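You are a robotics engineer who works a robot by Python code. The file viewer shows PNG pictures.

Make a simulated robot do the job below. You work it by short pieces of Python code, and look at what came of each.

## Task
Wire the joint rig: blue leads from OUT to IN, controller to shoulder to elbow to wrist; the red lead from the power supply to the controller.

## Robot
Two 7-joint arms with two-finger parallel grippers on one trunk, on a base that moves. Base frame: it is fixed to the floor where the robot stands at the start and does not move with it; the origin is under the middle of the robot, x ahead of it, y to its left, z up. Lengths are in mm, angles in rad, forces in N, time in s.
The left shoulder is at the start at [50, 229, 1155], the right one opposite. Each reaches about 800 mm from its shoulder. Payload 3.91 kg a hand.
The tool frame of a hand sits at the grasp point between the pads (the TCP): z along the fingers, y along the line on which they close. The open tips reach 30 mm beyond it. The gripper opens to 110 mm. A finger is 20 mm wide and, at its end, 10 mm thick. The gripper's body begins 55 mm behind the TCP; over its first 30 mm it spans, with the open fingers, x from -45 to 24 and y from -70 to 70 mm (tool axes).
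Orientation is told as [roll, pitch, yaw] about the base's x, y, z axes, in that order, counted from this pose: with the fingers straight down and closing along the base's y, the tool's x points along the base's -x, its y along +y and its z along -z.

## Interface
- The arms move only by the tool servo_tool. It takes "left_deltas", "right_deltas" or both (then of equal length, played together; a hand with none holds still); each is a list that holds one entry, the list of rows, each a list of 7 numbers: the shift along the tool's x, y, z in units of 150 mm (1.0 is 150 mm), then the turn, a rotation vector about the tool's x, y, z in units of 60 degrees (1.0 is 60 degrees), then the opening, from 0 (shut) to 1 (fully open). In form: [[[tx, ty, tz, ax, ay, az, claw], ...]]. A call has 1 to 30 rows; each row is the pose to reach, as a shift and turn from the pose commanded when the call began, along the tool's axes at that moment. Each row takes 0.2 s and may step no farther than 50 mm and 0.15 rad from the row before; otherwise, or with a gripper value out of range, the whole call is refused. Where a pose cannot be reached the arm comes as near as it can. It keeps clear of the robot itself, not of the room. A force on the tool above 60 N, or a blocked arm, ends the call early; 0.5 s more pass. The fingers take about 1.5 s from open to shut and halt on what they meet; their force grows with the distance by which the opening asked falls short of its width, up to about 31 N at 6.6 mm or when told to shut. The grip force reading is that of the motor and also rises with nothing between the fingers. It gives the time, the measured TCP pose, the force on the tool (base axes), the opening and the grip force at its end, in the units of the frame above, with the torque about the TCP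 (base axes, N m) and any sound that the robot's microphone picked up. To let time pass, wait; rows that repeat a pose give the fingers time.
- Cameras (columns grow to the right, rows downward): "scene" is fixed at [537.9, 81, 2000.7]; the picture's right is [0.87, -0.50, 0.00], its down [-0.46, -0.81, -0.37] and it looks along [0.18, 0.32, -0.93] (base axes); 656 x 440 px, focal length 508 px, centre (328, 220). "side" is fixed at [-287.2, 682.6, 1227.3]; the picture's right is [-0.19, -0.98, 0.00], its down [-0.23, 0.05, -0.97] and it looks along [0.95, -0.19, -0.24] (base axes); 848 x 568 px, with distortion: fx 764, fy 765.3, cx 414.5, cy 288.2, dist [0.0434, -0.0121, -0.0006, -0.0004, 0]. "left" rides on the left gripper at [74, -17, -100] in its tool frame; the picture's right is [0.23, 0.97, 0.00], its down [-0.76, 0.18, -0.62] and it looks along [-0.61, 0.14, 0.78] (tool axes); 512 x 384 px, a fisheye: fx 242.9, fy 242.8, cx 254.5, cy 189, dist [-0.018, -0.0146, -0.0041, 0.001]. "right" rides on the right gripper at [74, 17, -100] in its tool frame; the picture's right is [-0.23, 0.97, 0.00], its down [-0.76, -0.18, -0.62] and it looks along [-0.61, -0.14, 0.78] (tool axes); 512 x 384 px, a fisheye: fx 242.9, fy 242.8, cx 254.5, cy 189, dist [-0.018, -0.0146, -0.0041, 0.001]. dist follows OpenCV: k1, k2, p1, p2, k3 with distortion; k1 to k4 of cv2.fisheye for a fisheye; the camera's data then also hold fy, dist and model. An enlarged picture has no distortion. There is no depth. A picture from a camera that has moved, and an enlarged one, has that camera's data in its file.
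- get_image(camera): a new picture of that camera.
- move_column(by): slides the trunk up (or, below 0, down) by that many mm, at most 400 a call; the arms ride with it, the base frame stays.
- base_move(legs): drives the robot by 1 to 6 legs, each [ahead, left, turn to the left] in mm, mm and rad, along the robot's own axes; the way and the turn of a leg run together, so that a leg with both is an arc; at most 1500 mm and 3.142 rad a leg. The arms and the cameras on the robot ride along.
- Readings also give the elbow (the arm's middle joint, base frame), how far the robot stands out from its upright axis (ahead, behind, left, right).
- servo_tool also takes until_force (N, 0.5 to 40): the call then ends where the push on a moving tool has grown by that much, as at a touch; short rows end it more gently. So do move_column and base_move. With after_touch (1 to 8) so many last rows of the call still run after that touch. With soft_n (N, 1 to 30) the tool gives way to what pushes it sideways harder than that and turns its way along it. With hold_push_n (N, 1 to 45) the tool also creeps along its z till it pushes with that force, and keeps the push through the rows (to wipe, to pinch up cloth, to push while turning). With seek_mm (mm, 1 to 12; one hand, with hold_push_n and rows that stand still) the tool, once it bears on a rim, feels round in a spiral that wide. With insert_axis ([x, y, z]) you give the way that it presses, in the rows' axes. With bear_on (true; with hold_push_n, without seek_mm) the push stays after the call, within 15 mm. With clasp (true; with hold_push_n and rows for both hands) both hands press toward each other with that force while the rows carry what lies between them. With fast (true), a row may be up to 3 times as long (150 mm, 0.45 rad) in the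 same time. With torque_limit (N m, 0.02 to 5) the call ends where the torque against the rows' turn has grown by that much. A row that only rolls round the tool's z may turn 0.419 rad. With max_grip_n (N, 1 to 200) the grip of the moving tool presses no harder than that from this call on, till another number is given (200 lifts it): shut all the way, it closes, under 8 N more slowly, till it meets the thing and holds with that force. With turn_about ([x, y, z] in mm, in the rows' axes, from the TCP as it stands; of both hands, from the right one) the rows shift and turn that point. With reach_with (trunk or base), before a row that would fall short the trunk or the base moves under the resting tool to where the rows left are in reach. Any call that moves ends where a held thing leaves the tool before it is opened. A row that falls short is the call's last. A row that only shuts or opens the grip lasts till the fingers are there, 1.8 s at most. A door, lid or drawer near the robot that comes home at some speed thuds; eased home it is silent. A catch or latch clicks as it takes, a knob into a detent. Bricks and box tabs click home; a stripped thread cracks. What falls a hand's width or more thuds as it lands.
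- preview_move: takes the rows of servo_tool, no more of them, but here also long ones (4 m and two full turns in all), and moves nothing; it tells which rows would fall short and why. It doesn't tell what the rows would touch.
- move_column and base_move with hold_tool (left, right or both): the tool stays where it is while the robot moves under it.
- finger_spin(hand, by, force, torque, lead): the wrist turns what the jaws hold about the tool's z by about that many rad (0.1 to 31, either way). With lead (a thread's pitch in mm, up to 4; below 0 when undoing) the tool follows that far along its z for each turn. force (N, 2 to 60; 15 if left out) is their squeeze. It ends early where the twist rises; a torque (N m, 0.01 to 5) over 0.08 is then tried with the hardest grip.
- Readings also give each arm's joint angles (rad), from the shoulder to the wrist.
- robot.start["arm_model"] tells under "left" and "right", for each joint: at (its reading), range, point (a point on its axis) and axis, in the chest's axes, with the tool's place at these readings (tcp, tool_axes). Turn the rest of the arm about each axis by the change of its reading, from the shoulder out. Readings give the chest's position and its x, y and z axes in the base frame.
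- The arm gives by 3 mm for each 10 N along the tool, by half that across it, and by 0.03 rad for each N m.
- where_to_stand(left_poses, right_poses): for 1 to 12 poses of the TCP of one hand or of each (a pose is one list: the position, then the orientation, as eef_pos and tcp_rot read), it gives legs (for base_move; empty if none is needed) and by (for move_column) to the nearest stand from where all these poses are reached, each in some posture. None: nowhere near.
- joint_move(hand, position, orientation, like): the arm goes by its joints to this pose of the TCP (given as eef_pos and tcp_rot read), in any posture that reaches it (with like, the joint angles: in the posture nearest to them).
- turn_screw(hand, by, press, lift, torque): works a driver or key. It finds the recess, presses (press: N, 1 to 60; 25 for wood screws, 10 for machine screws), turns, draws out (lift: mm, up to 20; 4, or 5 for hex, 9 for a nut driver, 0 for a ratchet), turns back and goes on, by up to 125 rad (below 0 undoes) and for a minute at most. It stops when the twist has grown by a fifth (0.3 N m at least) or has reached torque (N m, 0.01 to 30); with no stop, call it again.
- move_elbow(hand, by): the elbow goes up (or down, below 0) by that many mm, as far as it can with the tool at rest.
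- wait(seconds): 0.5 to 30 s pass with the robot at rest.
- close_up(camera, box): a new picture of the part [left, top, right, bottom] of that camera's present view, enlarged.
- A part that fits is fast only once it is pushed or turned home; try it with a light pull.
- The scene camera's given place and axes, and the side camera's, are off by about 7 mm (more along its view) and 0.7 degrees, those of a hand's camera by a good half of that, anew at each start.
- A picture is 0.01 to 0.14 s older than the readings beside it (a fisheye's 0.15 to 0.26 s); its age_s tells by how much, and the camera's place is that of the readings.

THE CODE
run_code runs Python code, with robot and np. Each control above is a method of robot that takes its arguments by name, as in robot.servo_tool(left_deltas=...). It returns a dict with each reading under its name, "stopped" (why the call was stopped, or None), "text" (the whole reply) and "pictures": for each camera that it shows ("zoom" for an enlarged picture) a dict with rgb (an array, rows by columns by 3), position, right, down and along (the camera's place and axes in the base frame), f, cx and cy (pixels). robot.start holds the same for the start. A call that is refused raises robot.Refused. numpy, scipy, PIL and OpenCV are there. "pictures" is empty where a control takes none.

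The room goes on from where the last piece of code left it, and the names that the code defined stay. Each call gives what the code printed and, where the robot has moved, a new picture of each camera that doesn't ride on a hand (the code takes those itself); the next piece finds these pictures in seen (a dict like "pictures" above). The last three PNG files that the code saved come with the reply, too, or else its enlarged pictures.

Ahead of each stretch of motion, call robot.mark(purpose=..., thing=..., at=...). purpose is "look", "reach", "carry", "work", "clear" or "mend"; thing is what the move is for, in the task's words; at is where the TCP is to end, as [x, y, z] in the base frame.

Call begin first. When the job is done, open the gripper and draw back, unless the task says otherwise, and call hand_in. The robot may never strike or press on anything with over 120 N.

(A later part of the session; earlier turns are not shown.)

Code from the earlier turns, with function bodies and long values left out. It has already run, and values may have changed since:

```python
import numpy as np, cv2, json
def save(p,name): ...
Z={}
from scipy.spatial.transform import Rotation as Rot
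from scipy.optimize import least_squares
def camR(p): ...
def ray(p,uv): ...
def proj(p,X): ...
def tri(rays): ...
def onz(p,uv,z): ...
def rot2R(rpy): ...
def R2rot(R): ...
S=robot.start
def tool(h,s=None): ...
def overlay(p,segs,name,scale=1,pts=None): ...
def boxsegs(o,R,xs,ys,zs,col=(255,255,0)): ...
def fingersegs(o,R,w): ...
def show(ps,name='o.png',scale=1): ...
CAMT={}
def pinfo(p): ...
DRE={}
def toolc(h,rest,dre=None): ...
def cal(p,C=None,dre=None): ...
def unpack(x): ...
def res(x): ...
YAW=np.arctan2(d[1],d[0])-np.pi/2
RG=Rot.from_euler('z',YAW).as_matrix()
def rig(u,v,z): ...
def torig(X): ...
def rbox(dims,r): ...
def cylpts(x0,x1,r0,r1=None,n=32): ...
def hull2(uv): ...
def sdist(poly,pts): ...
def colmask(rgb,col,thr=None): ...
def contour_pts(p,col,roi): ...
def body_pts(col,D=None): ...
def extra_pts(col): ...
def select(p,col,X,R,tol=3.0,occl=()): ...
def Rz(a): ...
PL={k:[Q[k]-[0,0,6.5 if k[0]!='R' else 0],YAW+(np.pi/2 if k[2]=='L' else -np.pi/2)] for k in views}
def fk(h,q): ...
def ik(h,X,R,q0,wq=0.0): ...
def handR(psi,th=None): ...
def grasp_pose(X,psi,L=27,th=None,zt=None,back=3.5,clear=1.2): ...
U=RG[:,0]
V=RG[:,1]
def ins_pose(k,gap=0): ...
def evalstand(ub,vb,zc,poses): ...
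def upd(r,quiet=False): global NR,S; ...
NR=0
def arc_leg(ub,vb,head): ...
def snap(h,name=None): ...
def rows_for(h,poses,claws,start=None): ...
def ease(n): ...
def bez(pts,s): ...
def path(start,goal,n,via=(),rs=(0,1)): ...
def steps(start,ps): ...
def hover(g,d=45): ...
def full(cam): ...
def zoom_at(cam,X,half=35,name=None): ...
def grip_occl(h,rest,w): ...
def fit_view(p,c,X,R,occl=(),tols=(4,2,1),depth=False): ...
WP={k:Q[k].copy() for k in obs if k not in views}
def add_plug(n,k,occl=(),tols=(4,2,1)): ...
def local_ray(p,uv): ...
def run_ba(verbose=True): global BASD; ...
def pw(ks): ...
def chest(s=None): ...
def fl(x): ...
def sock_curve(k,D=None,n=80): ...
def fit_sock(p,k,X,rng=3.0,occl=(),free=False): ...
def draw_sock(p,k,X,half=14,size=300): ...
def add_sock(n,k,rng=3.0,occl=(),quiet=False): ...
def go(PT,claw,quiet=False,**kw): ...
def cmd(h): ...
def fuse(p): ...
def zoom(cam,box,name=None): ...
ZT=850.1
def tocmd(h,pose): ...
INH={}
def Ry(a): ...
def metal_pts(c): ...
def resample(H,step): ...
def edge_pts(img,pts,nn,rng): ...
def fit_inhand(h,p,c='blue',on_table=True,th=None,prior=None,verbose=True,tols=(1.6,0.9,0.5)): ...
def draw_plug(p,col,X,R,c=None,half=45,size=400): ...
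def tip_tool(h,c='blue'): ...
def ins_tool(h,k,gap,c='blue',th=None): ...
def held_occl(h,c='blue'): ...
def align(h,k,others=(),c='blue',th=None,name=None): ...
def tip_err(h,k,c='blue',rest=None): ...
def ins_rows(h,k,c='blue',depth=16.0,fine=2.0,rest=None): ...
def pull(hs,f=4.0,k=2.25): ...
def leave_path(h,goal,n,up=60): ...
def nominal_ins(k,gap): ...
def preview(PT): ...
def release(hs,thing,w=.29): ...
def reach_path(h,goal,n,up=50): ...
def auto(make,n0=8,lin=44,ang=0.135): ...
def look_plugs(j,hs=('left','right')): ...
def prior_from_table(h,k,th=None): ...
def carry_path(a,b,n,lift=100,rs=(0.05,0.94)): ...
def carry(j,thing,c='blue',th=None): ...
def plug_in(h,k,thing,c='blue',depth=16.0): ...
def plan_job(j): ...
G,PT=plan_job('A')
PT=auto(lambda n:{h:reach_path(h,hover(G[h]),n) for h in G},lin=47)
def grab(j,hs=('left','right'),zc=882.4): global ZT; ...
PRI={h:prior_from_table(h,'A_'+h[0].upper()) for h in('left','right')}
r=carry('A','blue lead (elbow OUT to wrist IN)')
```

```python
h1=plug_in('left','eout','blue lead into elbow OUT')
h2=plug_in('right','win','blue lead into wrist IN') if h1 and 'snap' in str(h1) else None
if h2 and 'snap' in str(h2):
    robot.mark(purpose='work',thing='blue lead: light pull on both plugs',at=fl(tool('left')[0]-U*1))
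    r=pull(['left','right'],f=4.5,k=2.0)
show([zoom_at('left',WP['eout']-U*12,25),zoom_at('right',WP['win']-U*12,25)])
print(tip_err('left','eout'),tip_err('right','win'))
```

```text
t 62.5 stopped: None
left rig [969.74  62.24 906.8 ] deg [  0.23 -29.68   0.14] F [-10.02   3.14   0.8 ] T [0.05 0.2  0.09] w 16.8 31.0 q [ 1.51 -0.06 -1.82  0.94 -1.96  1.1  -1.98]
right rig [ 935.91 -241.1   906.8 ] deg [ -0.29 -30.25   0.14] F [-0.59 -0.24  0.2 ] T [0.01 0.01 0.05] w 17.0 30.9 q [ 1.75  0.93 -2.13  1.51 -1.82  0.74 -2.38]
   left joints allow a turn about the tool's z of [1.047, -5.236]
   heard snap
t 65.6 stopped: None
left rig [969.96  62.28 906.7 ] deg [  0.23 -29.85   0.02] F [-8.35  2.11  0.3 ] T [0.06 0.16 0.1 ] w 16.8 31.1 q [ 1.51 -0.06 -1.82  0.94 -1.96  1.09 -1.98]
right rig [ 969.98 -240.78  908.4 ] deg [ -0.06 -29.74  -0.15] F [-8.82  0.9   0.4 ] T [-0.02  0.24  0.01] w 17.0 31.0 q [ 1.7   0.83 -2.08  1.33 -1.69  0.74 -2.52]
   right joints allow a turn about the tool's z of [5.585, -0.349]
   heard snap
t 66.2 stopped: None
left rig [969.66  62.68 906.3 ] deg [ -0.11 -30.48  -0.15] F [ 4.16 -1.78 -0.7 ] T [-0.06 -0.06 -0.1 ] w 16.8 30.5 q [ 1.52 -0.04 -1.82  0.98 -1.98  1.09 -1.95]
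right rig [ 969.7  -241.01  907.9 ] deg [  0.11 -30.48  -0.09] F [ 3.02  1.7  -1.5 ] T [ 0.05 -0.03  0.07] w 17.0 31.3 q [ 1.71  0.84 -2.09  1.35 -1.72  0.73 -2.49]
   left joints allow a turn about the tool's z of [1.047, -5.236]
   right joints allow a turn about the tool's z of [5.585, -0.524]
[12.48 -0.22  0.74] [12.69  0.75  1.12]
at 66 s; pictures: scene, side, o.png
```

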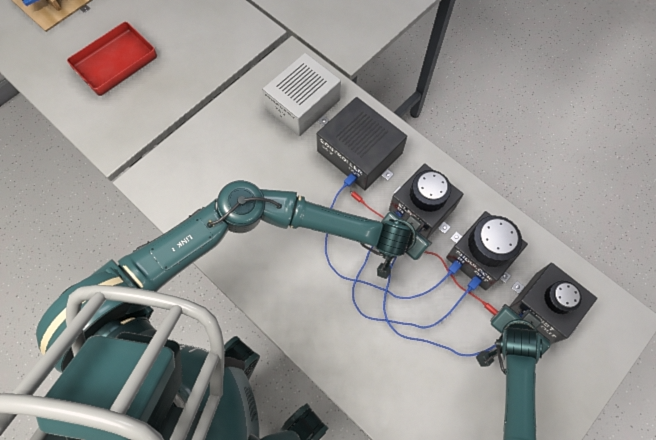

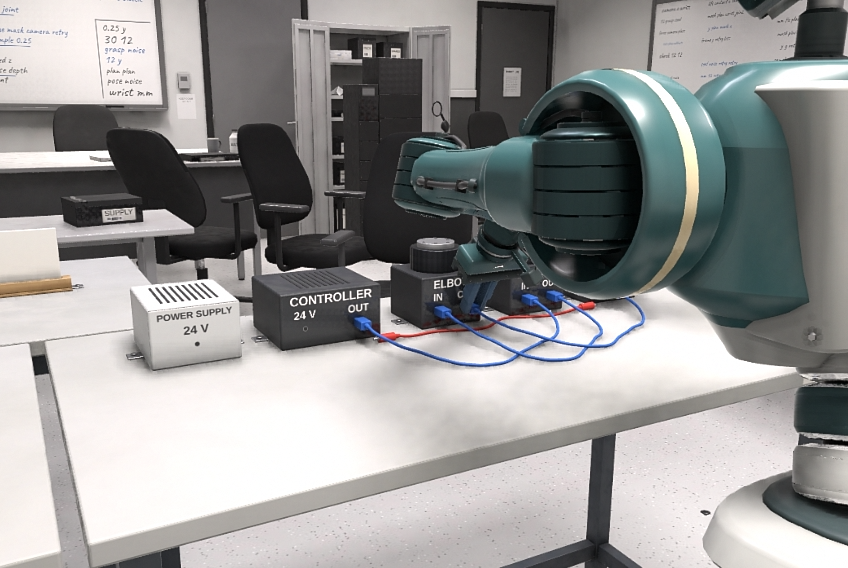

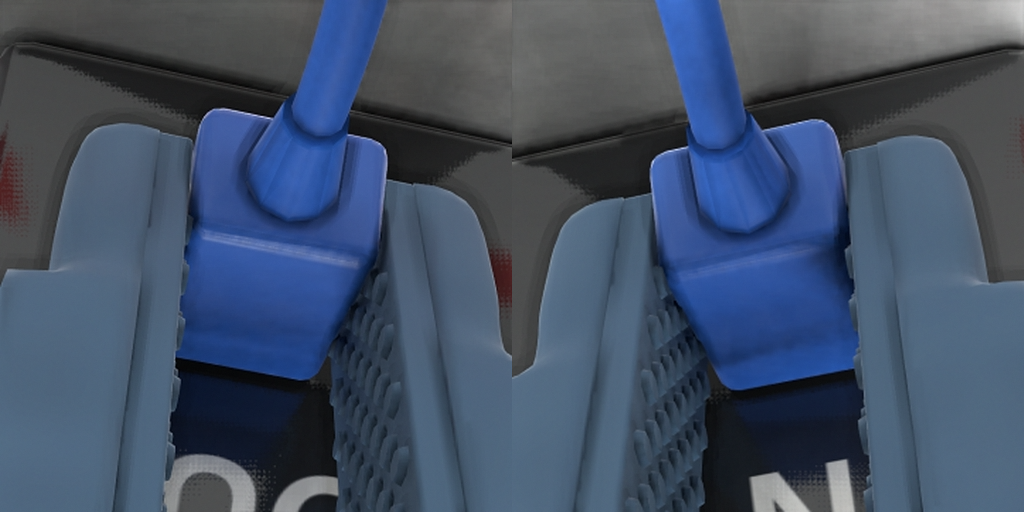

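```python
r=release(['left','right'],'blue lead (elbow to wrist)'); print(r['stopped'],r['left_grip_width'],r['right_grip_width'],r.get('heard'))
show([zoom_at('left',WP['eout']-U*12,35),zoom_at('right',WP['win']-U*12,35)],'o2.png')
pw(['R_L','R_R','cout','c24','ps','ein','ct_tr','ct_bl','el_tl','el_tr','el_bl','ps_tr','ps_tl'])
# elbow drum
X=tri([ray(cal(Z['e_el']),(314,60)),ray(cal(Z['d_el']),(304,11))]); print('drum top',torig(X[0]),X[1])
p=cal(Z['d_el']); 
for uv in((150,60),(455,60)):
    o,d=ray(p,uv); c=X[0]; print('radius',abs(np.cross(d[:2]/np.linalg.norm(d[:2]),(c-o)[:2])))
# gripper parts from the earlier side picture with the hand seen from its side
p=zoom_at('side',WP['cout']+[0,0,30]-V*60,110,'sd_red'); 
sg=boxsegs(np.zeros(3),RG,(999.3,1125),(226,394),(850,938))+boxsegs(np.zeros(3),RG,(999.3,1118),(31,150),(850,938))
overlay(cal(p),sg+boxsegs(WP['R_L'],Rz(PL['R_L'][1]),(-14,14),(-7,7),(-7,7),(0,255,0)),'o.png',scale=1.3)
p=zoom_at('scene',WP['R_L'],110,'sc_red'); overlay(cal(p),sg+boxsegs(WP['R_L'],Rz(PL['R_L'][1]),(-14,14),(-7,7),(-7,7),(0,255,0)),'o3.png',scale=1.6)
```

```text
None 31.9 31.8 None
R_L [972.74 229.35 856.31] [0.37 0.35 0.33]
R_R [ 973.18 -183.35  856.34] [0.64 0.46 0.35]
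cout [999.48 265.56 881.03] [0.33 0.32 0.29]
c24 [999.63 355.35 880.95] [0.34 0.39 0.29]
ps [999.73 520.22 880.99] [0.38 0.52 0.3 ]
ein [999.54 118.04 880.97] [0.34 0.32 0.29]
ct_tr [1001.46  227.28  937.02] [1.19 0.74 0.67]
ct_bl [1002.09  393.19  849.5 ] [1.22 0.81 0.73]
el_tl [1001.37  147.99  937.25] [1.28 0.78 0.7 ]
el_tr [1001.03   31.98  937.37] [1.27 0.8  0.71]
el_bl [1002.42  148.22  849.6 ] [1.36 0.81 0.79]
ps_tr [1002.11  456.37  937.12] [1.35 0.81 0.67]
ps_tl [1001.28  583.8   937.17] [1.44 0.91 0.67]
drum top [1059.94   90.25  986.69] [0.16192753431848164, 0.16192753431864138]
radius 44.51998245089925
radius 44.15655431242169
at 68 s; pictures: scene, side, o2.png, o.png, o3.png
```

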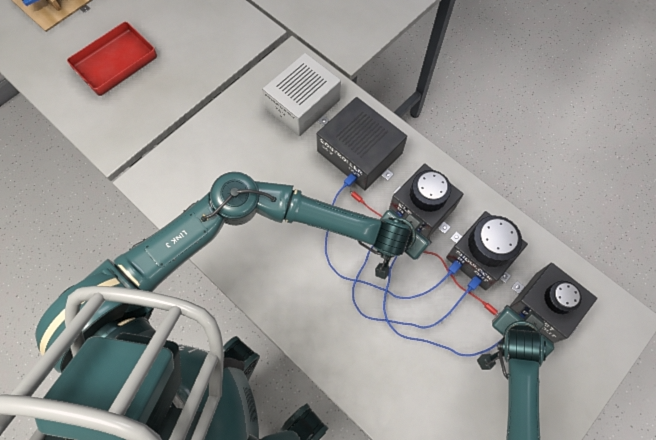

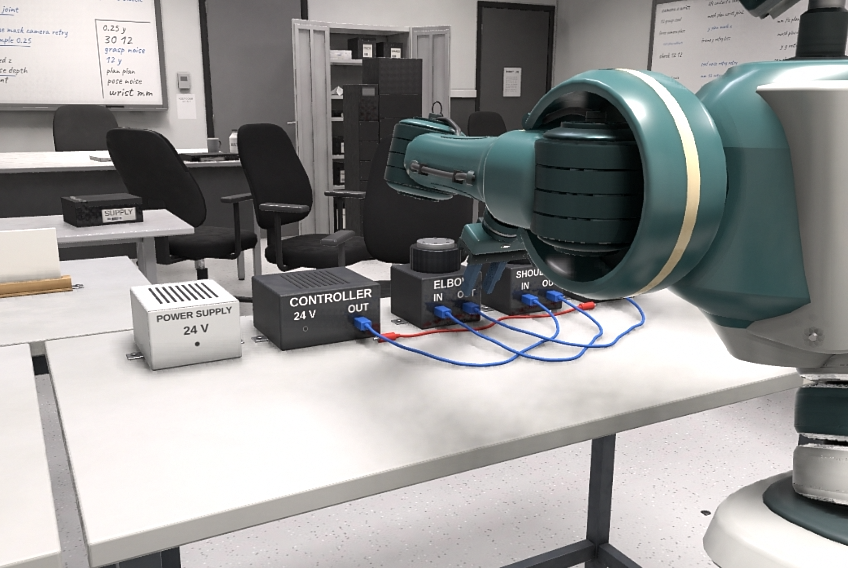

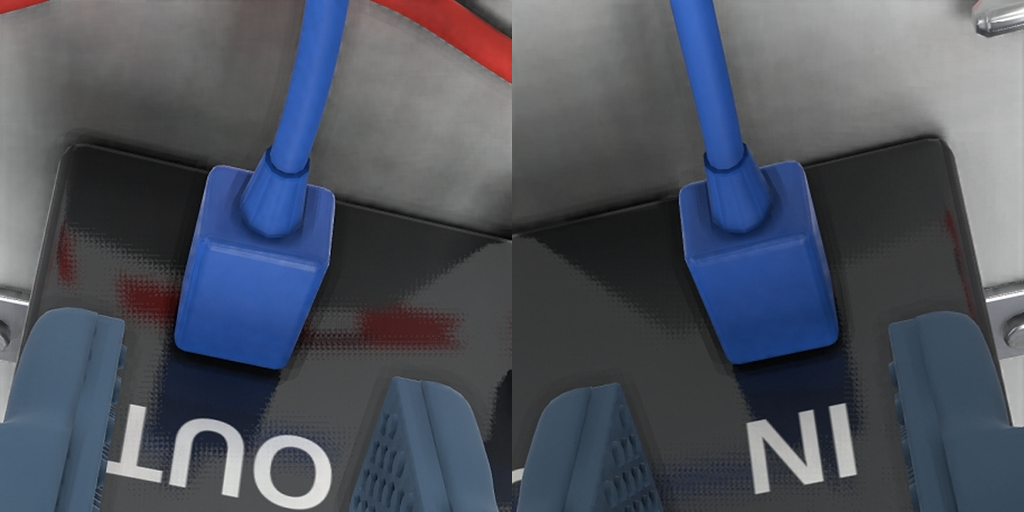

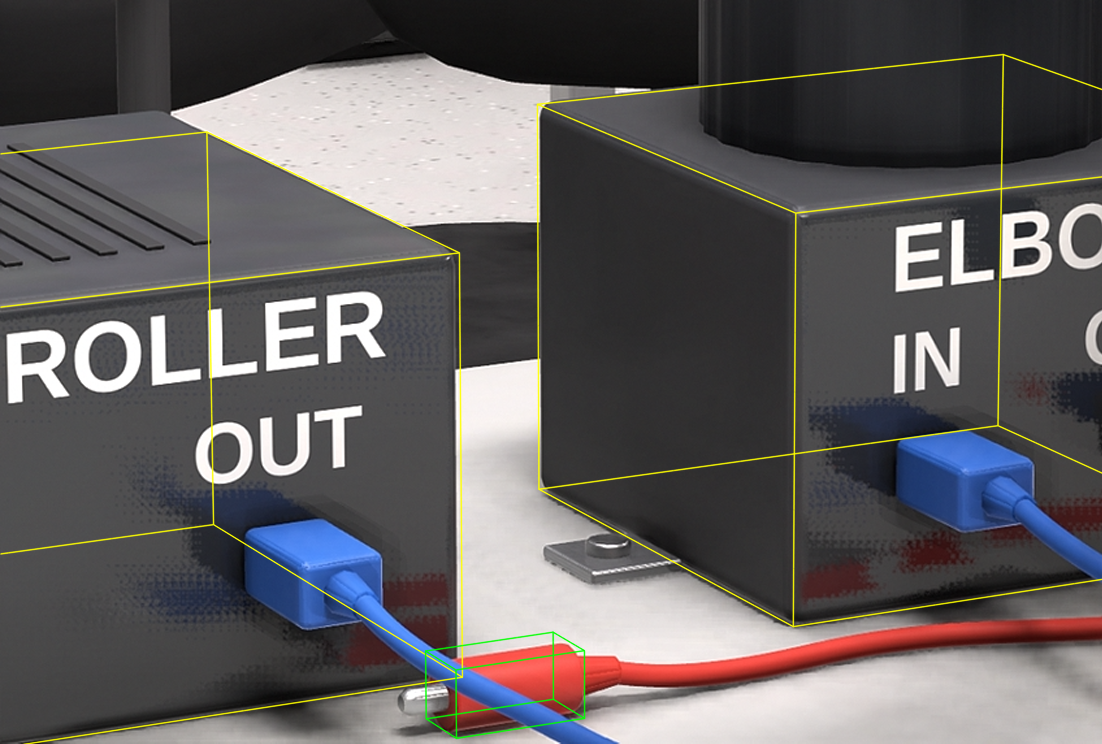

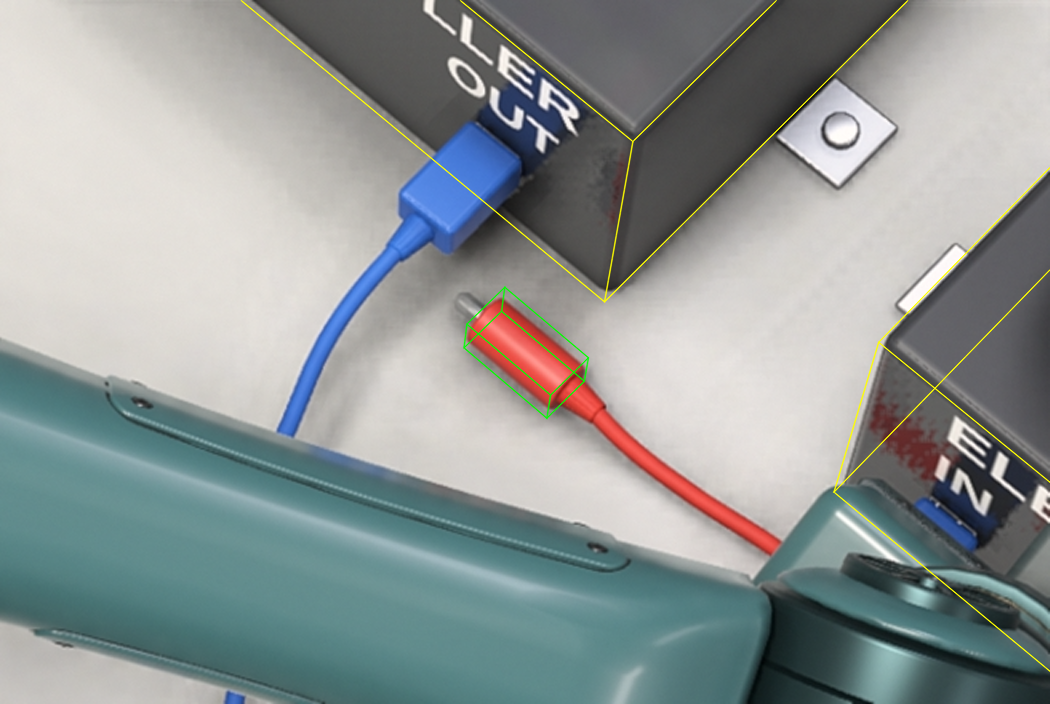

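```python
def boxpts(xs,ys,zs,step=3):
    g=[np.linspace(a,b,max(2,int(abs(b-a)/step)+1)) for a,b in(xs,ys,zs)]; Pn=np.stack(np.meshgrid(*g,indexing='ij'),-1).reshape(-1,3)
    k=np.zeros(len(Pn),bool)
    for i,(a,b) in enumerate((xs,ys,zs)): k|=np.isclose(Pn[:,i],a)|np.isclose(Pn[:,i],b)
    return Pn[k]
def hand_parts(h,w):
    cube=CAMT[h][0]+boxpts((-16,16),(-16,16),(-32,2))@CAMT[h][1].T
    return dict(body=boxpts((-45,24),(-63,63),(-102,-55)),cube=cube,fing=np.r_[boxpts((-10,10),(w/2,w/2+10),(5,30)),boxpts((-10,10),(-w/2-10,-w/2),(5,30)),boxpts((-11,11),(w/2,w/2+17),(-55,5)),boxpts((-11,11),(-w/2-17,-w/2),(-55,5))],wrist=boxpts((-62,62),(-62,62),(-245,-135),6))
def dbox(Pn,lo,hi): return np.linalg.norm(np.maximum(np.maximum(np.array(lo)-Pn,Pn-np.array(hi)),0),axis=1)
def dcyl(Pn,c,r,z1): return np.hypot(np.maximum(np.hypot(Pn[:,0]-c[0],Pn[:,1]-c[1])-r,0),np.maximum(Pn[:,2]-z1,0))
OBST=dict(ctl=lambda q:dbox(q,(999.3,226.5,850),(1135,394,938)),elb=lambda q:dbox(q,(999.3,31,850),(1118,150,938)),drum=lambda q:dcyl(q,(1060,90),44.5,987),
 ps=lambda q:dbox(q,(999.3,455,850),(1130,585,938)),cout=lambda q:dbox(q,(925,256.5,850),(1000,274.5,889)),ein=lambda q:dbox(q,(925,109,850),(1000,127,889)),
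 sho=lambda q:dbox(q,(999.3,-149,850),(1118,-30,938)),sdrum=lambda q:dcyl(q,(1060,-89),58,995))
def clearance(h,pose,w,top=3):
    out=[]
    for pn,pts in hand_parts(h,w).items():
        q=(pose[0]+pts@pose[1].T)@RG
        for on,f in OBST.items(): out.append((round(float(f(q).min()),1),pn,on))
    return sorted(out)[:top]
o,R=toolc('left',0); c=o+R@CAMT['left'][0]
overlay(cal(Z['g2']),boxsegs(c,R@CAMT['left'][1],(-16,16),(-16,16),(-32,2))+boxsegs(o,R,(-45,24),(-63,63),(-102,-55),(255,0,0)),'o.png',scale=1.4)
for th in(15,20,25,30):
    for dpsi in(0,-8,-15):
        g=grasp_pose(WP['R_L'],YAW+np.radians(90+dpsi),L=28,th=np.radians(th),clear=1.0,back=4)
        print(th,dpsi,clearance('left',g,24,4))
```

```text
15 0 [(0.0, 'fing', 'ctl'), (2.5, 'body', 'ctl'), (3.0, 'cube', 'drum'), (8.2, 'cube', 'elb')]
15 -8 [(0.0, 'fing', 'ctl'), (3.6, 'body', 'ctl'), (11.0, 'wrist', 'drum'), (11.1, 'cube', 'elb')]
15 -15 [(0.3, 'fing', 'ctl'), (4.4, 'body', 'ctl'), (11.8, 'fing', 'cout'), (16.9, 'body', 'elb')]
20 0 [(0.0, 'cube', 'elb'), (0.0, 'fing', 'ctl'), (1.0, 'wrist', 'drum'), (3.2, 'cube', 'drum')]
20 -8 [(0.0, 'fing', 'ctl'), (1.3, 'wrist', 'drum'), (6.4, 'body', 'ctl'), (7.9, 'cube', 'elb')]
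20 -15 [(1.9, 'fing', 'ctl'), (7.5, 'body', 'ctl'), (8.9, 'body', 'elb'), (11.8, 'fing', 'cout')]
25 0 [(0.0, 'cube', 'elb'), (0.0, 'fing', 'ctl'), (0.0, 'wrist', 'drum'), (4.4, 'cube', 'drum')]
25 -8 [(0.0, 'wrist', 'drum'), (0.9, 'fing', 'ctl'), (6.4, 'body', 'elb'), (8.5, 'cube', 'elb')]
25 -15 [(1.0, 'body', 'elb'), (2.7, 'fing', 'ctl'), (11.1, 'body', 'ctl'), (11.8, 'fing', 'cout')]
30 0 [(0.0, 'cube', 'elb'), (0.0, 'fing', 'ctl'), (0.0, 'wrist', 'drum'), (5.0, 'body', 'elb')]
30 -8 [(0.0, 'body', 'elb'), (0.0, 'wrist', 'drum'), (2.7, 'fing', 'ctl'), (9.2, 'cube', 'elb')]
30 -15 [(0.0, 'body', 'elb'), (2.7, 'fing', 'ctl'), (11.8, 'fing', 'cout'), (13.9, 'wrist', 'drum')]
at 68 s; pictures: o.png
```

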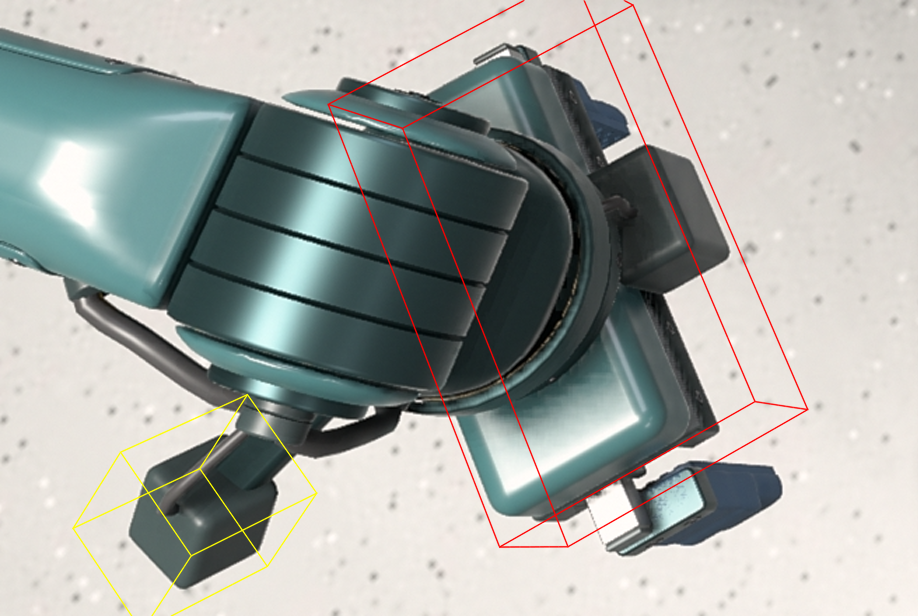

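```python
def hand_parts(h,w):
    cube=CAMT[h][0]+boxpts((-13,13),(-13,13),(-27,1))@CAMT[h][1].T
    a=np.linspace(0,2*np.pi,60); ring=lambda r,zs:np.array([[r*np.cos(t),r*np.sin(t),z] for t in a for z in zs])
    return dict(body=np.r_[boxpts((-24,24),(-60,60),(-102,-55)),boxpts((-45,-24),(-25,25),(-102,-55))],cube=cube,
      fing=np.concatenate([boxpts((-10,10),sorted((s*w/2,s*(w/2+t))),zs,1.5) for s in(-1,1) for t,zs in((10,(5,30)),(15,(-43,5)),(18,(-55,-43)))]),
      wrist=np.r_[ring(45,np.arange(-135,-100,5)),ring(62,np.arange(-240,-135,8))])
for th in(16,18,20,22):
    for dpsi,back in((0,4),(0,6),(-4,5),(-4,6)):
        g=grasp_pose(WP['R_L']-U*1.0,YAW+np.radians(90+dpsi),L=28,th=np.radians(th),clear=1.0,back=back)
        print(th,dpsi,back,clearance('left',g,22,4))
THR=np.radians(19)
gL=grasp_pose(WP['R_L']-U*1.0,YAW+np.radians(87),L=28,th=THR,clear=1.0,back=5.5)
hvL=(gL[0]+[0,0,48]-U*3,gL[1])
a=cmd('left')
pl=path(a,hvL,12,via=[a[0]-U*70+[0,0,50],hvL[0]-U*50+[0,0,70]],rs=(0.05,0.9))+[gL]
print(preview({'left':pl}))
for p_ in pl: print(torig(p_[0]),clearance('left',p_,24,2))
co,cR=chest(); print(torig(co),ik('left',cR.T@(gL[0]-co),cR.T@gL[1],np.array([1.5,0,-1.9,.6,-1.7,1.6,-.7]),wq=1))
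```

```text
16 0 4 [(1.6, 'fing', 'ctl'), (3.0, 'body', 'ctl'), (8.4, 'cube', 'drum'), (9.5, 'cube', 'elb')]
16 0 6 [(1.6, 'fing', 'ctl'), (3.6, 'body', 'ctl'), (8.2, 'cube', 'drum'), (9.5, 'cube', 'elb')]
16 -4 5 [(1.5, 'fing', 'ctl'), (3.8, 'body', 'ctl'), (10.4, 'cube', 'elb'), (16.7, 'fing', 'cout')]
16 -4 6 [(1.5, 'fing', 'ctl'), (4.0, 'body', 'ctl'), (10.4, 'cube', 'elb'), (17.5, 'cube', 'drum')]
18 0 4 [(1.6, 'fing', 'ctl'), (4.0, 'body', 'ctl'), (5.9, 'cube', 'elb'), (8.1, 'cube', 'drum')]
18 0 6 [(1.6, 'fing', 'ctl'), (4.6, 'body', 'ctl'), (5.9, 'cube', 'elb'), (8.0, 'cube', 'drum')]
18 -4 5 [(1.5, 'fing', 'ctl'), (5.1, 'body', 'ctl'), (7.2, 'cube', 'elb'), (16.7, 'fing', 'cout')]
18 -4 6 [(1.6, 'fing', 'ctl'), (5.8, 'body', 'ctl'), (7.3, 'cube', 'elb'), (17.7, 'cube', 'drum')]
20 0 4 [(1.6, 'fing', 'ctl'), (2.2, 'cube', 'elb'), (5.2, 'body', 'ctl'), (8.0, 'cube', 'drum')]
20 0 6 [(1.6, 'fing', 'ctl'), (2.2, 'cube', 'elb'), (6.2, 'body', 'ctl'), (8.0, 'cube', 'drum')]
20 -4 5 [(1.6, 'fing', 'ctl'), (4.7, 'cube', 'elb'), (6.7, 'body', 'ctl'), (16.7, 'fing', 'cout')]
20 -4 6 [(1.7, 'fing', 'ctl'), (4.7, 'cube', 'elb'), (6.9, 'body', 'ctl'), (16.8, 'body', 'elb')]
22 0 4 [(0.0, 'cube', 'elb'), (1.6, 'fing', 'ctl'), (6.8, 'body', 'ctl'), (8.1, 'cube', 'drum')]
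22 0 6 [(0.0, 'cube', 'elb'), (1.6, 'fing', 'ctl'), (7.4, 'body', 'ctl'), (8.3, 'cube', 'drum')]
22 -4 5 [(1.6, 'fing', 'ctl'), (3.9, 'cube', 'elb'), (7.8, 'body', 'ctl'), (14.3, 'body', 'elb')]
22 -4 6 [(1.7, 'fing', 'ctl'), (4.0, 'cube', 'elb'), (8.2, 'body', 'ctl'), (13.4, 'body', 'elb')]
every row is in reach
[949.66  63.52 946.4 ] [(25.9, 'fing', 'elb'), (35.4, 'fing', 'ein')]
[938.9   67.65 954.89] [(34.8, 'fing', 'elb'), (39.6, 'fing', 'ein')]
[928.45  77.33 964.12] [(43.2, 'fing', 'elb'), (44.6, 'fing', 'ein')]
[920.65  93.53 972.41] [(50.4, 'fing', 'elb'), (52.0, 'fing', 'ein')]
[917.01 115.44 978.21] [(54.3, 'fing', 'elb'), (58.4, 'fing', 'ein')]
[918.07 140.68 980.32] [(53.7, 'fing', 'elb'), (60.6, 'fing', 'ein')]
[923.45 165.92 978.1 ] [(52.9, 'fing', 'elb'), (64.9, 'fing', 'ein')]
[932.09 187.83 971.62] [(49.0, 'fing', 'ctl'), (54.9, 'fing', 'elb')]
[942.49 204.03 961.72] [(31.8, 'fing', 'ctl'), (50.7, 'body', 'drum')]
[952.98 213.71 950.01] [(21.7, 'fing', 'ctl'), (42.2, 'fing', 'cout')]
[962.   217.84 938.71] [(9.8, 'fing', 'ctl'), (30.7, 'fing', 'cout')]
[968.18 218.64 930.32] [(3.6, 'fing', 'ctl'), (23.1, 'cube', 'drum')]
[971.18 218.64 882.32] [(0.6, 'fing', 'ctl'), (4.7, 'cube', 'elb')]
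[ 342.81  102.8  1159.  ] (array([ 1.44, -0.15, -1.81,  0.29, -1.7 ,  1.52, -1.14]), np.float64(0.07527582509048951), np.float64(0.24904405536096255))
at 68 s; pictures: scene, side
```

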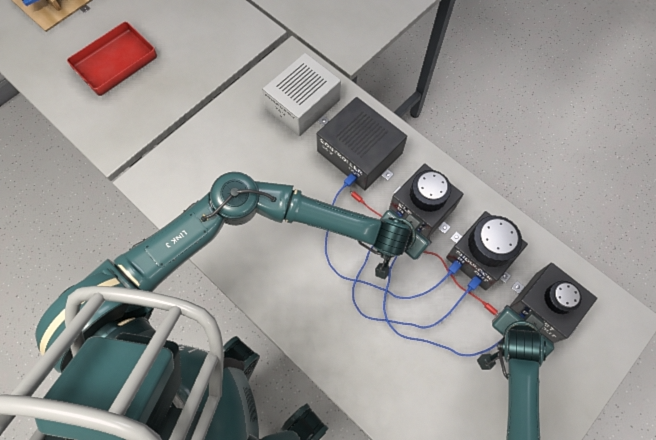

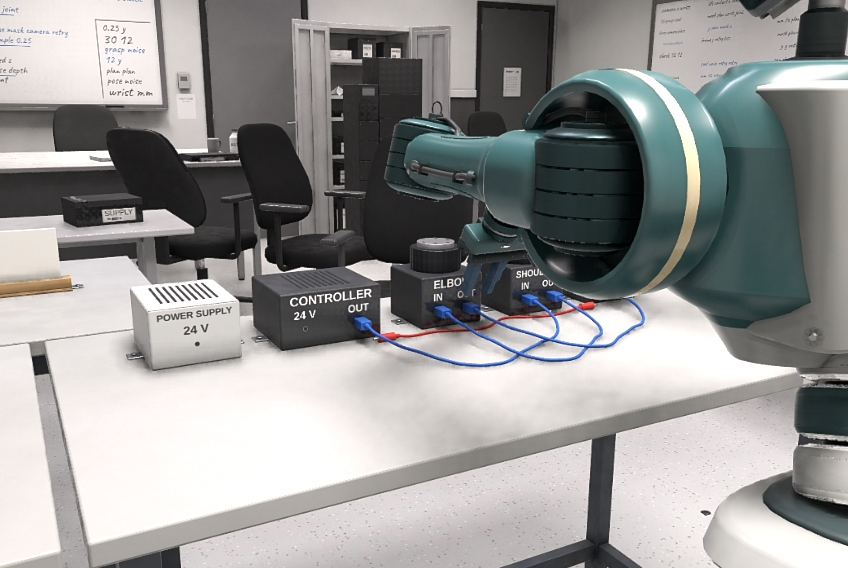

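```python
THR=np.radians(18)
def red_grasp(X,psi,roll=0.0,back=5.0,clear=0.7,w=22,off=0.0):
    o,R=grasp_pose(X,psi,L=28,th=THR,clear=clear,back=back); f=np.array([np.cos(psi),np.sin(psi),0])
    Rr=Rot.from_rotvec(f*roll).as_matrix(); c=np.array([X[0],X[1],ZT+6.85])
    o=c+Rr@(o-c)-U*off; R=Rr@R
    low=min((o+R@np.array([10,s*(w/2+7),30]))[2] for s in(-1,1)); o=o-R[:,2]*(ZT+clear-low)/(-R[2,2])
    return o,R
PSL=YAW+np.radians(87.5)
gL=red_grasp(WP['R_L'],PSL,roll=np.radians(-3),off=0.7); print(torig(gL[0]),np.degrees(R2rot(RG.T@gL[1])),clearance('left',gL,22,4))
hvL=(gL[0]+[0,0,45]-U*3,gL[1])
waitR=(rig(835,-70,990),handR(YAW-np.radians(65),THR))
def mk(n):
    a=cmd('left'); b=cmd('right')
    return {'left':path(a,hvL,n,via=[a[0]-U*70+[0,0,50],hvL[0]-U*45+[0,0,65]],rs=(0.04,0.93)),'right':path(b,waitR,n,via=[b[0]-U*60+[0,0,50]],rs=(0.05,1))}
PT=auto(mk); print(len(PT['left']),preview(PT),min(clearance('left',p_,26,1)[0] for p_ in PT['left']))
robot.mark(purpose='reach',thing='red lead',at=fl(gL[0]))
n=len(PT['left'])
r=go(PT,{'left':list(np.linspace(.29,.2,n)),'right':.29})
n=f'{NR}leftR_L'; zoom_at('left',(WP['R_L']+tool('left')[0]+tool('left')[1][:,2]*30)/2,42,n)
im=add_plug(n,'R_L',occl=grip_occl('left',NR,22))
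run_ba(False); pw(['R_L']); print('true-cmd',torig(toolc('left',NR)[0]-cmd('left')[0]))
sg=boxsegs(np.zeros(3),RG,(999.3,1125),(226.5,394),(849.7,938))
show([overlay(cal(Z[n]),sg+fingersegs(*toolc('left',NR),S['left_grip_width'])+boxsegs(WP['R_L'],Rz(PL['R_L'][1]),(-14,14),(-6.85,6.85),(-6.85,6.85),(0,255,0)),None,scale=1.6),im])
show([zoom_at('side',WP['R_L']+[0,0,70],130)],'o2.png')
```

```text
[970.22 219.33 882.92] [ -3.15 -17.97  88.47] [(2.6, 'fing', 'ctl'), (6.8, 'body', 'ctl'), (9.8, 'cube', 'elb'), (17.5, 'fing', 'cout')]
17 every row is in reach (3.6, 'fing', 'ctl')
t 72.5 stopped: None
left rig [964.61 219.3  927.9 ] deg [ -2.92 -17.99  88.38] F [ 0.51 -0.05  0.2 ] T [ 0.02 -0.02  0.03] w 21.7 0.0 q [ 1.53  0.03 -1.72  0.67 -1.76  1.58 -0.95]
right rig [833.8 -70.3 990.1] deg [  0.06 -18.11 -65.23] F [ 0.68 -0.52 -0.4 ] T [-0.03  0.03  0.02] w 31.8 0.2 q [ 1.91  0.52 -1.99  1.71 -1.55  1.49 -0.87]
   left joints allow a turn about the tool's z of [1.92, -4.014]
   right joints allow a turn about the tool's z of [3.84, -2.094]
25leftR_L R_L shift [0.37 0.98 0.76] rms 1.06 306
ba rms 0.78 worst [('3side', 'tool', np.float64(3.4)), ('3side', 'tool', np.float64(2.9)), ('3rightC_R', 'tool', np.float64(2.1)), ('1leftA_R', 'A_R', np.float64(1.5))]
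R_L [972.79 229.56 856.37] [0.31 0.33 0.31]
true-cmd [-2.7  -0.72 -0.55]
at 72 s; pictures: scene, side, o.png, o2.png
```

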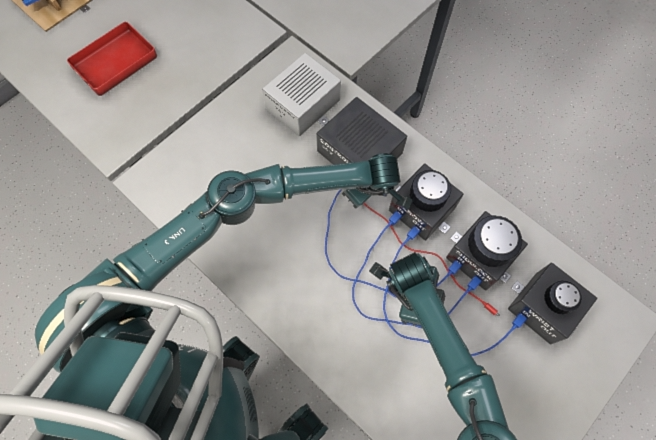

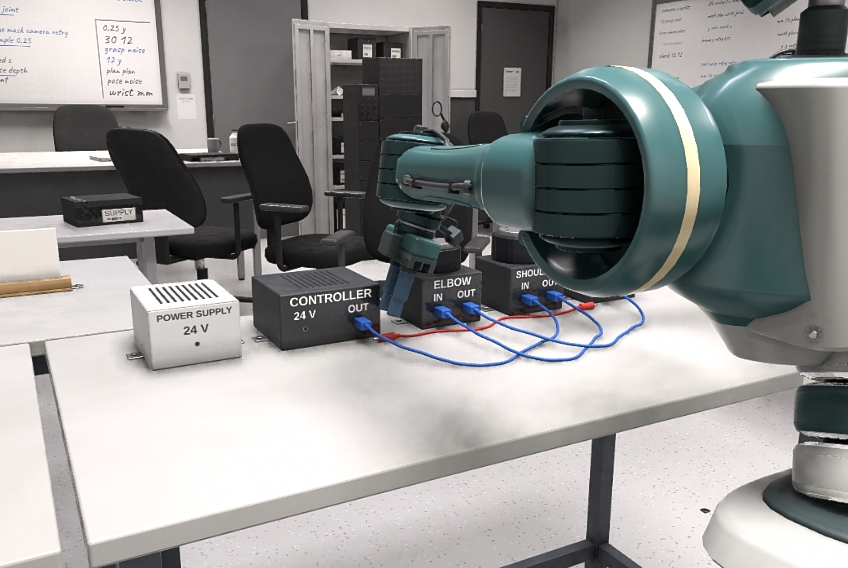

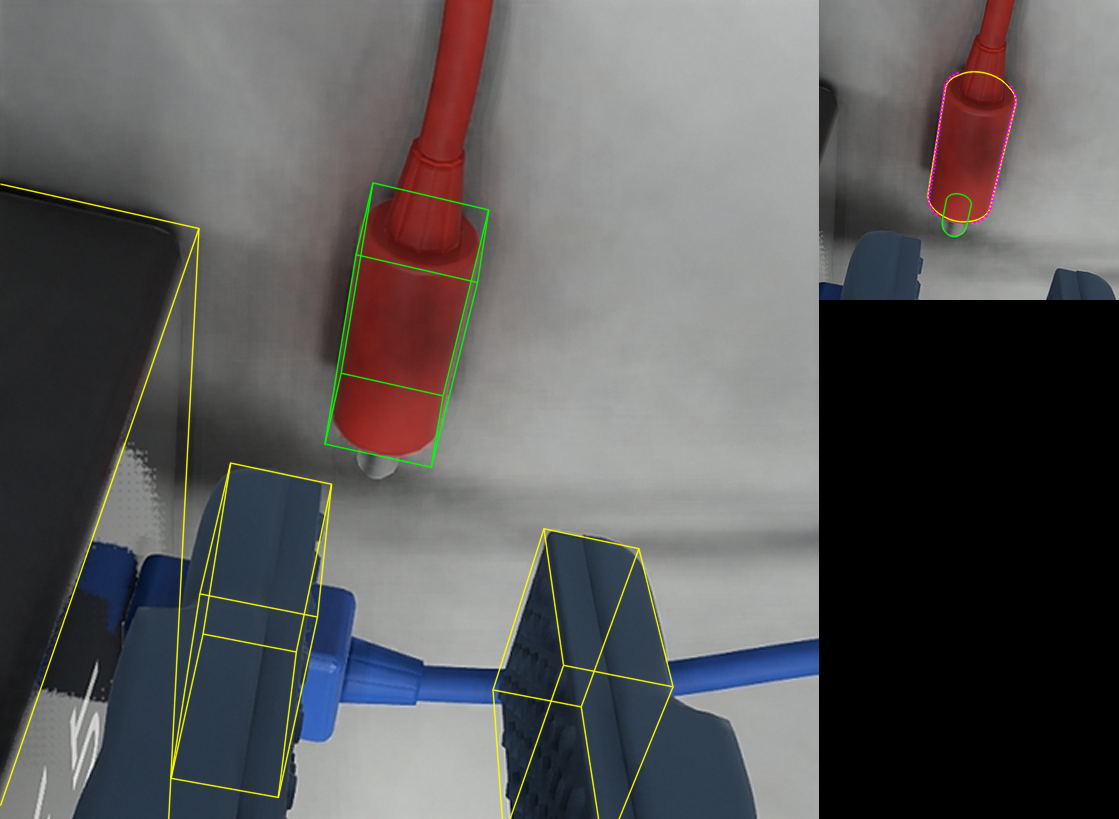

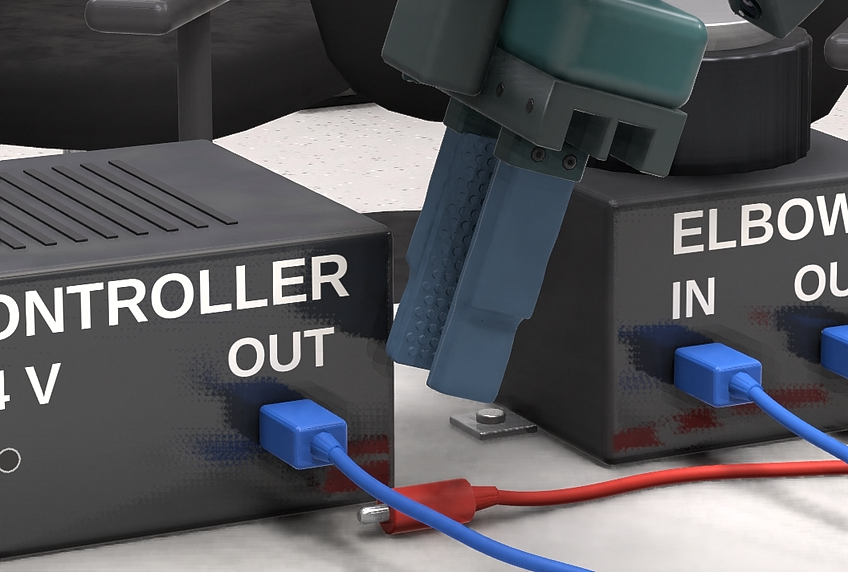

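```python
def fit_heading(h,k,n,c='red'):
    p=cal(Z[n]); pts=select(p,c,WP[k],Rz(PL[k][1]),1.5,grip_occl(h,NR,S[h+'_grip_width']))
    s=least_squares(lambda x:sdist(hull2(proj(p,np.r_[x[:2],WP[k][2]]+(body_pts(c)*x[3])@Rz(x[2]).T)),pts),np.r_[WP[k][:2],PL[k][1],1],loss='soft_l1',x_scale=[1,1,.05,.02])
    print(k,torig(np.r_[s.x[:2],WP[k][2]]),np.degrees(s.x[2]-YAW),'scale',s.x[3],np.sqrt((s.fun**2).mean())); return s.x
x=fit_heading('left','R_L',n)
PSL=x[2]-np.radians(1.5)
gL=red_grasp(WP['R_L'],PSL,roll=np.radians(-3),off=0.5); print(torig(gL[0]),clearance('left',gL,22,4))
gc=tocmd('left',gL); print(torig(gc[0]))
PT={'left':path(cmd('left'),gc,7,via=[gc[0]+[0,0,25]])}; t=preview(PT); print(t)
if 'every' in t:
    r=go(PT,.2,until_force=4)
    show([zoom_at('left',WP['R_L'],32),zoom_at('side',WP['R_L']+[0,0,20],60)])
    print(torig(toolc('left',NR)[0]))
```

```text
R_L [972.82 229.73 856.37] 90.373344870027 scale 1.0029924335558704 0.9336064946266216
[970.71 219.5  882.92] [(2.3, 'fing', 'ctl'), (6.5, 'body', 'ctl'), (8.6, 'cube', 'elb'), (15.7, 'cube', 'drum')]
[973.42 220.23 883.47]
every row is in reach
t 74.7 stopped: None
left rig [972.36 220.71 883.5 ] deg [ -3.32 -17.7   89.98] F [1.24 0.98 0.2 ] T [0.01 0.01 0.01] w 21.7 0.0 q [ 1.44 -0.05 -1.74  0.49 -1.78  1.5  -1.  ]
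right rig [833.87 -70.42 990.2 ] deg [  0.17 -18.11 -65.12] F [0.  0.  0.7] T [-0.01  0.01 -0.01] w 31.8 0.1 q [ 1.91  0.52 -1.99  1.71 -1.55  1.49 -0.87]
   left joints allow a turn about the tool's z of [1.92, -4.014]
[971.86 221.   883.81]
at 75 s; pictures: scene, side, o.png
```

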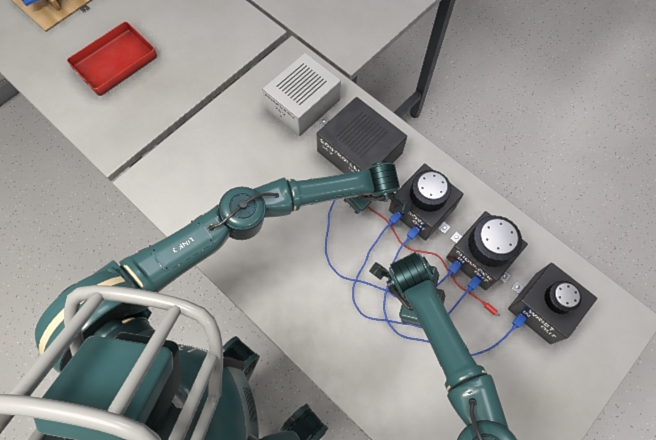

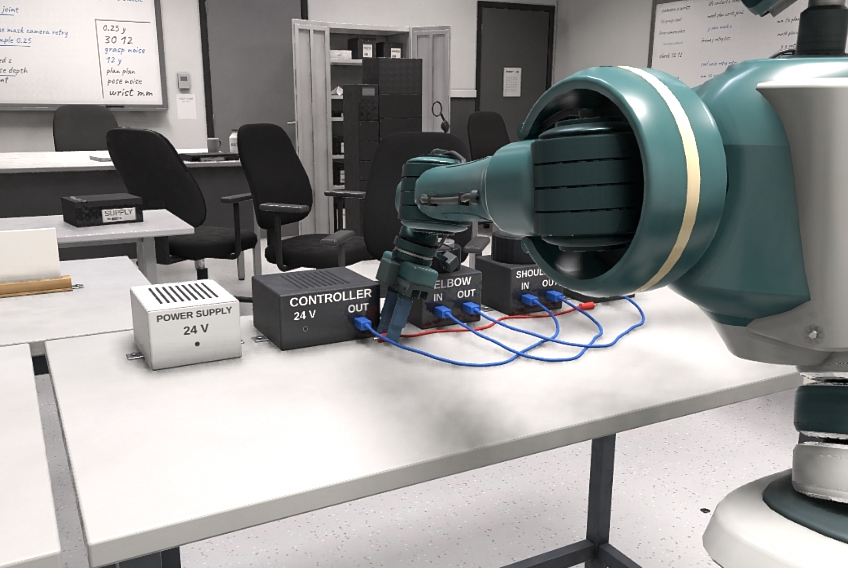

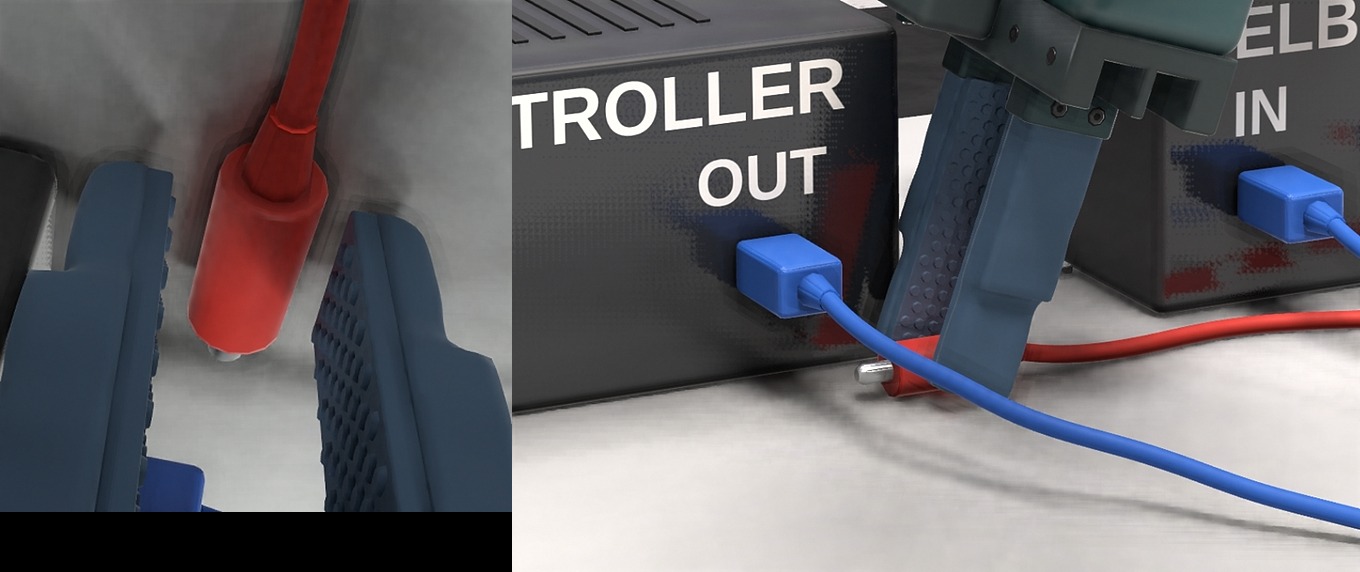

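```python
o,R=cmd('left'); g=(o-[0,0,1.3],R)
r=go({'left':[g,g,g]},[.19,0,0])
p=zoom_at('left',WP['R_L'],30,'redL'); ps=zoom_at('side',WP['R_L']+[0,0,10],50)
o,R=toolc('left',NR); f=R[:,2]*np.sin(THR)-R[:,0]*np.cos(THR); psi=np.arctan2(f[1],f[0]); print('fwd',np.degrees(psi-YAW),f[2])
Rp0=handR(0,THR).T@Ry(np.arcsin(f[2])); X=R.T@(WP['R_L']-o); print('plug in tool',X); X[1]=0
PRI={'left':(X,Rp0)}
INH['left'],im=fit_inhand('left',p,'red',on_table=False,th=THR,prior=PRI['left'])
show([im,draw_plug(cal(ps),'red',o+R@INH['left'][0],R@INH['left'][1],half=35,size=600),p])
```

```text
t 75.5 stopped: None
left rig [972.2  220.55 883.3 ] deg [ -3.21 -17.7   89.98] F [-1.59 -0.77  1.9 ] T [0.01 0.03 0.  ] w 12.3 31.0 q [ 1.44 -0.05 -1.74  0.48 -1.78  1.5  -1.  ]
right rig [833.65 -70.46 990.2 ] deg [  0.17 -18.11 -65.12] F [-0.72  0.74  0.  ] T [-0.02  0.01 -0.04] w 31.8 0.1 q [ 1.91  0.52 -1.99  1.71 -1.55  1.49 -0.87]
   left_mean force [-1.79, -0.92, 2.19]
   right_mean force [0.02, 0.3, 0.01]
   left joints allow a turn about the tool's z of [1.92, -4.014]
fwd 89.02168911695142 -0.0042537320253179245
plug in tool [-0.    0.48 28.6 ]
left in hand d [ 0.29 -0.35  2.39] pitch deg -0.39 n 57 5 rms mm 0.07 rig [973.5  229.83 858.8 ]
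at 76 s; pictures: scene, side, o.png
```

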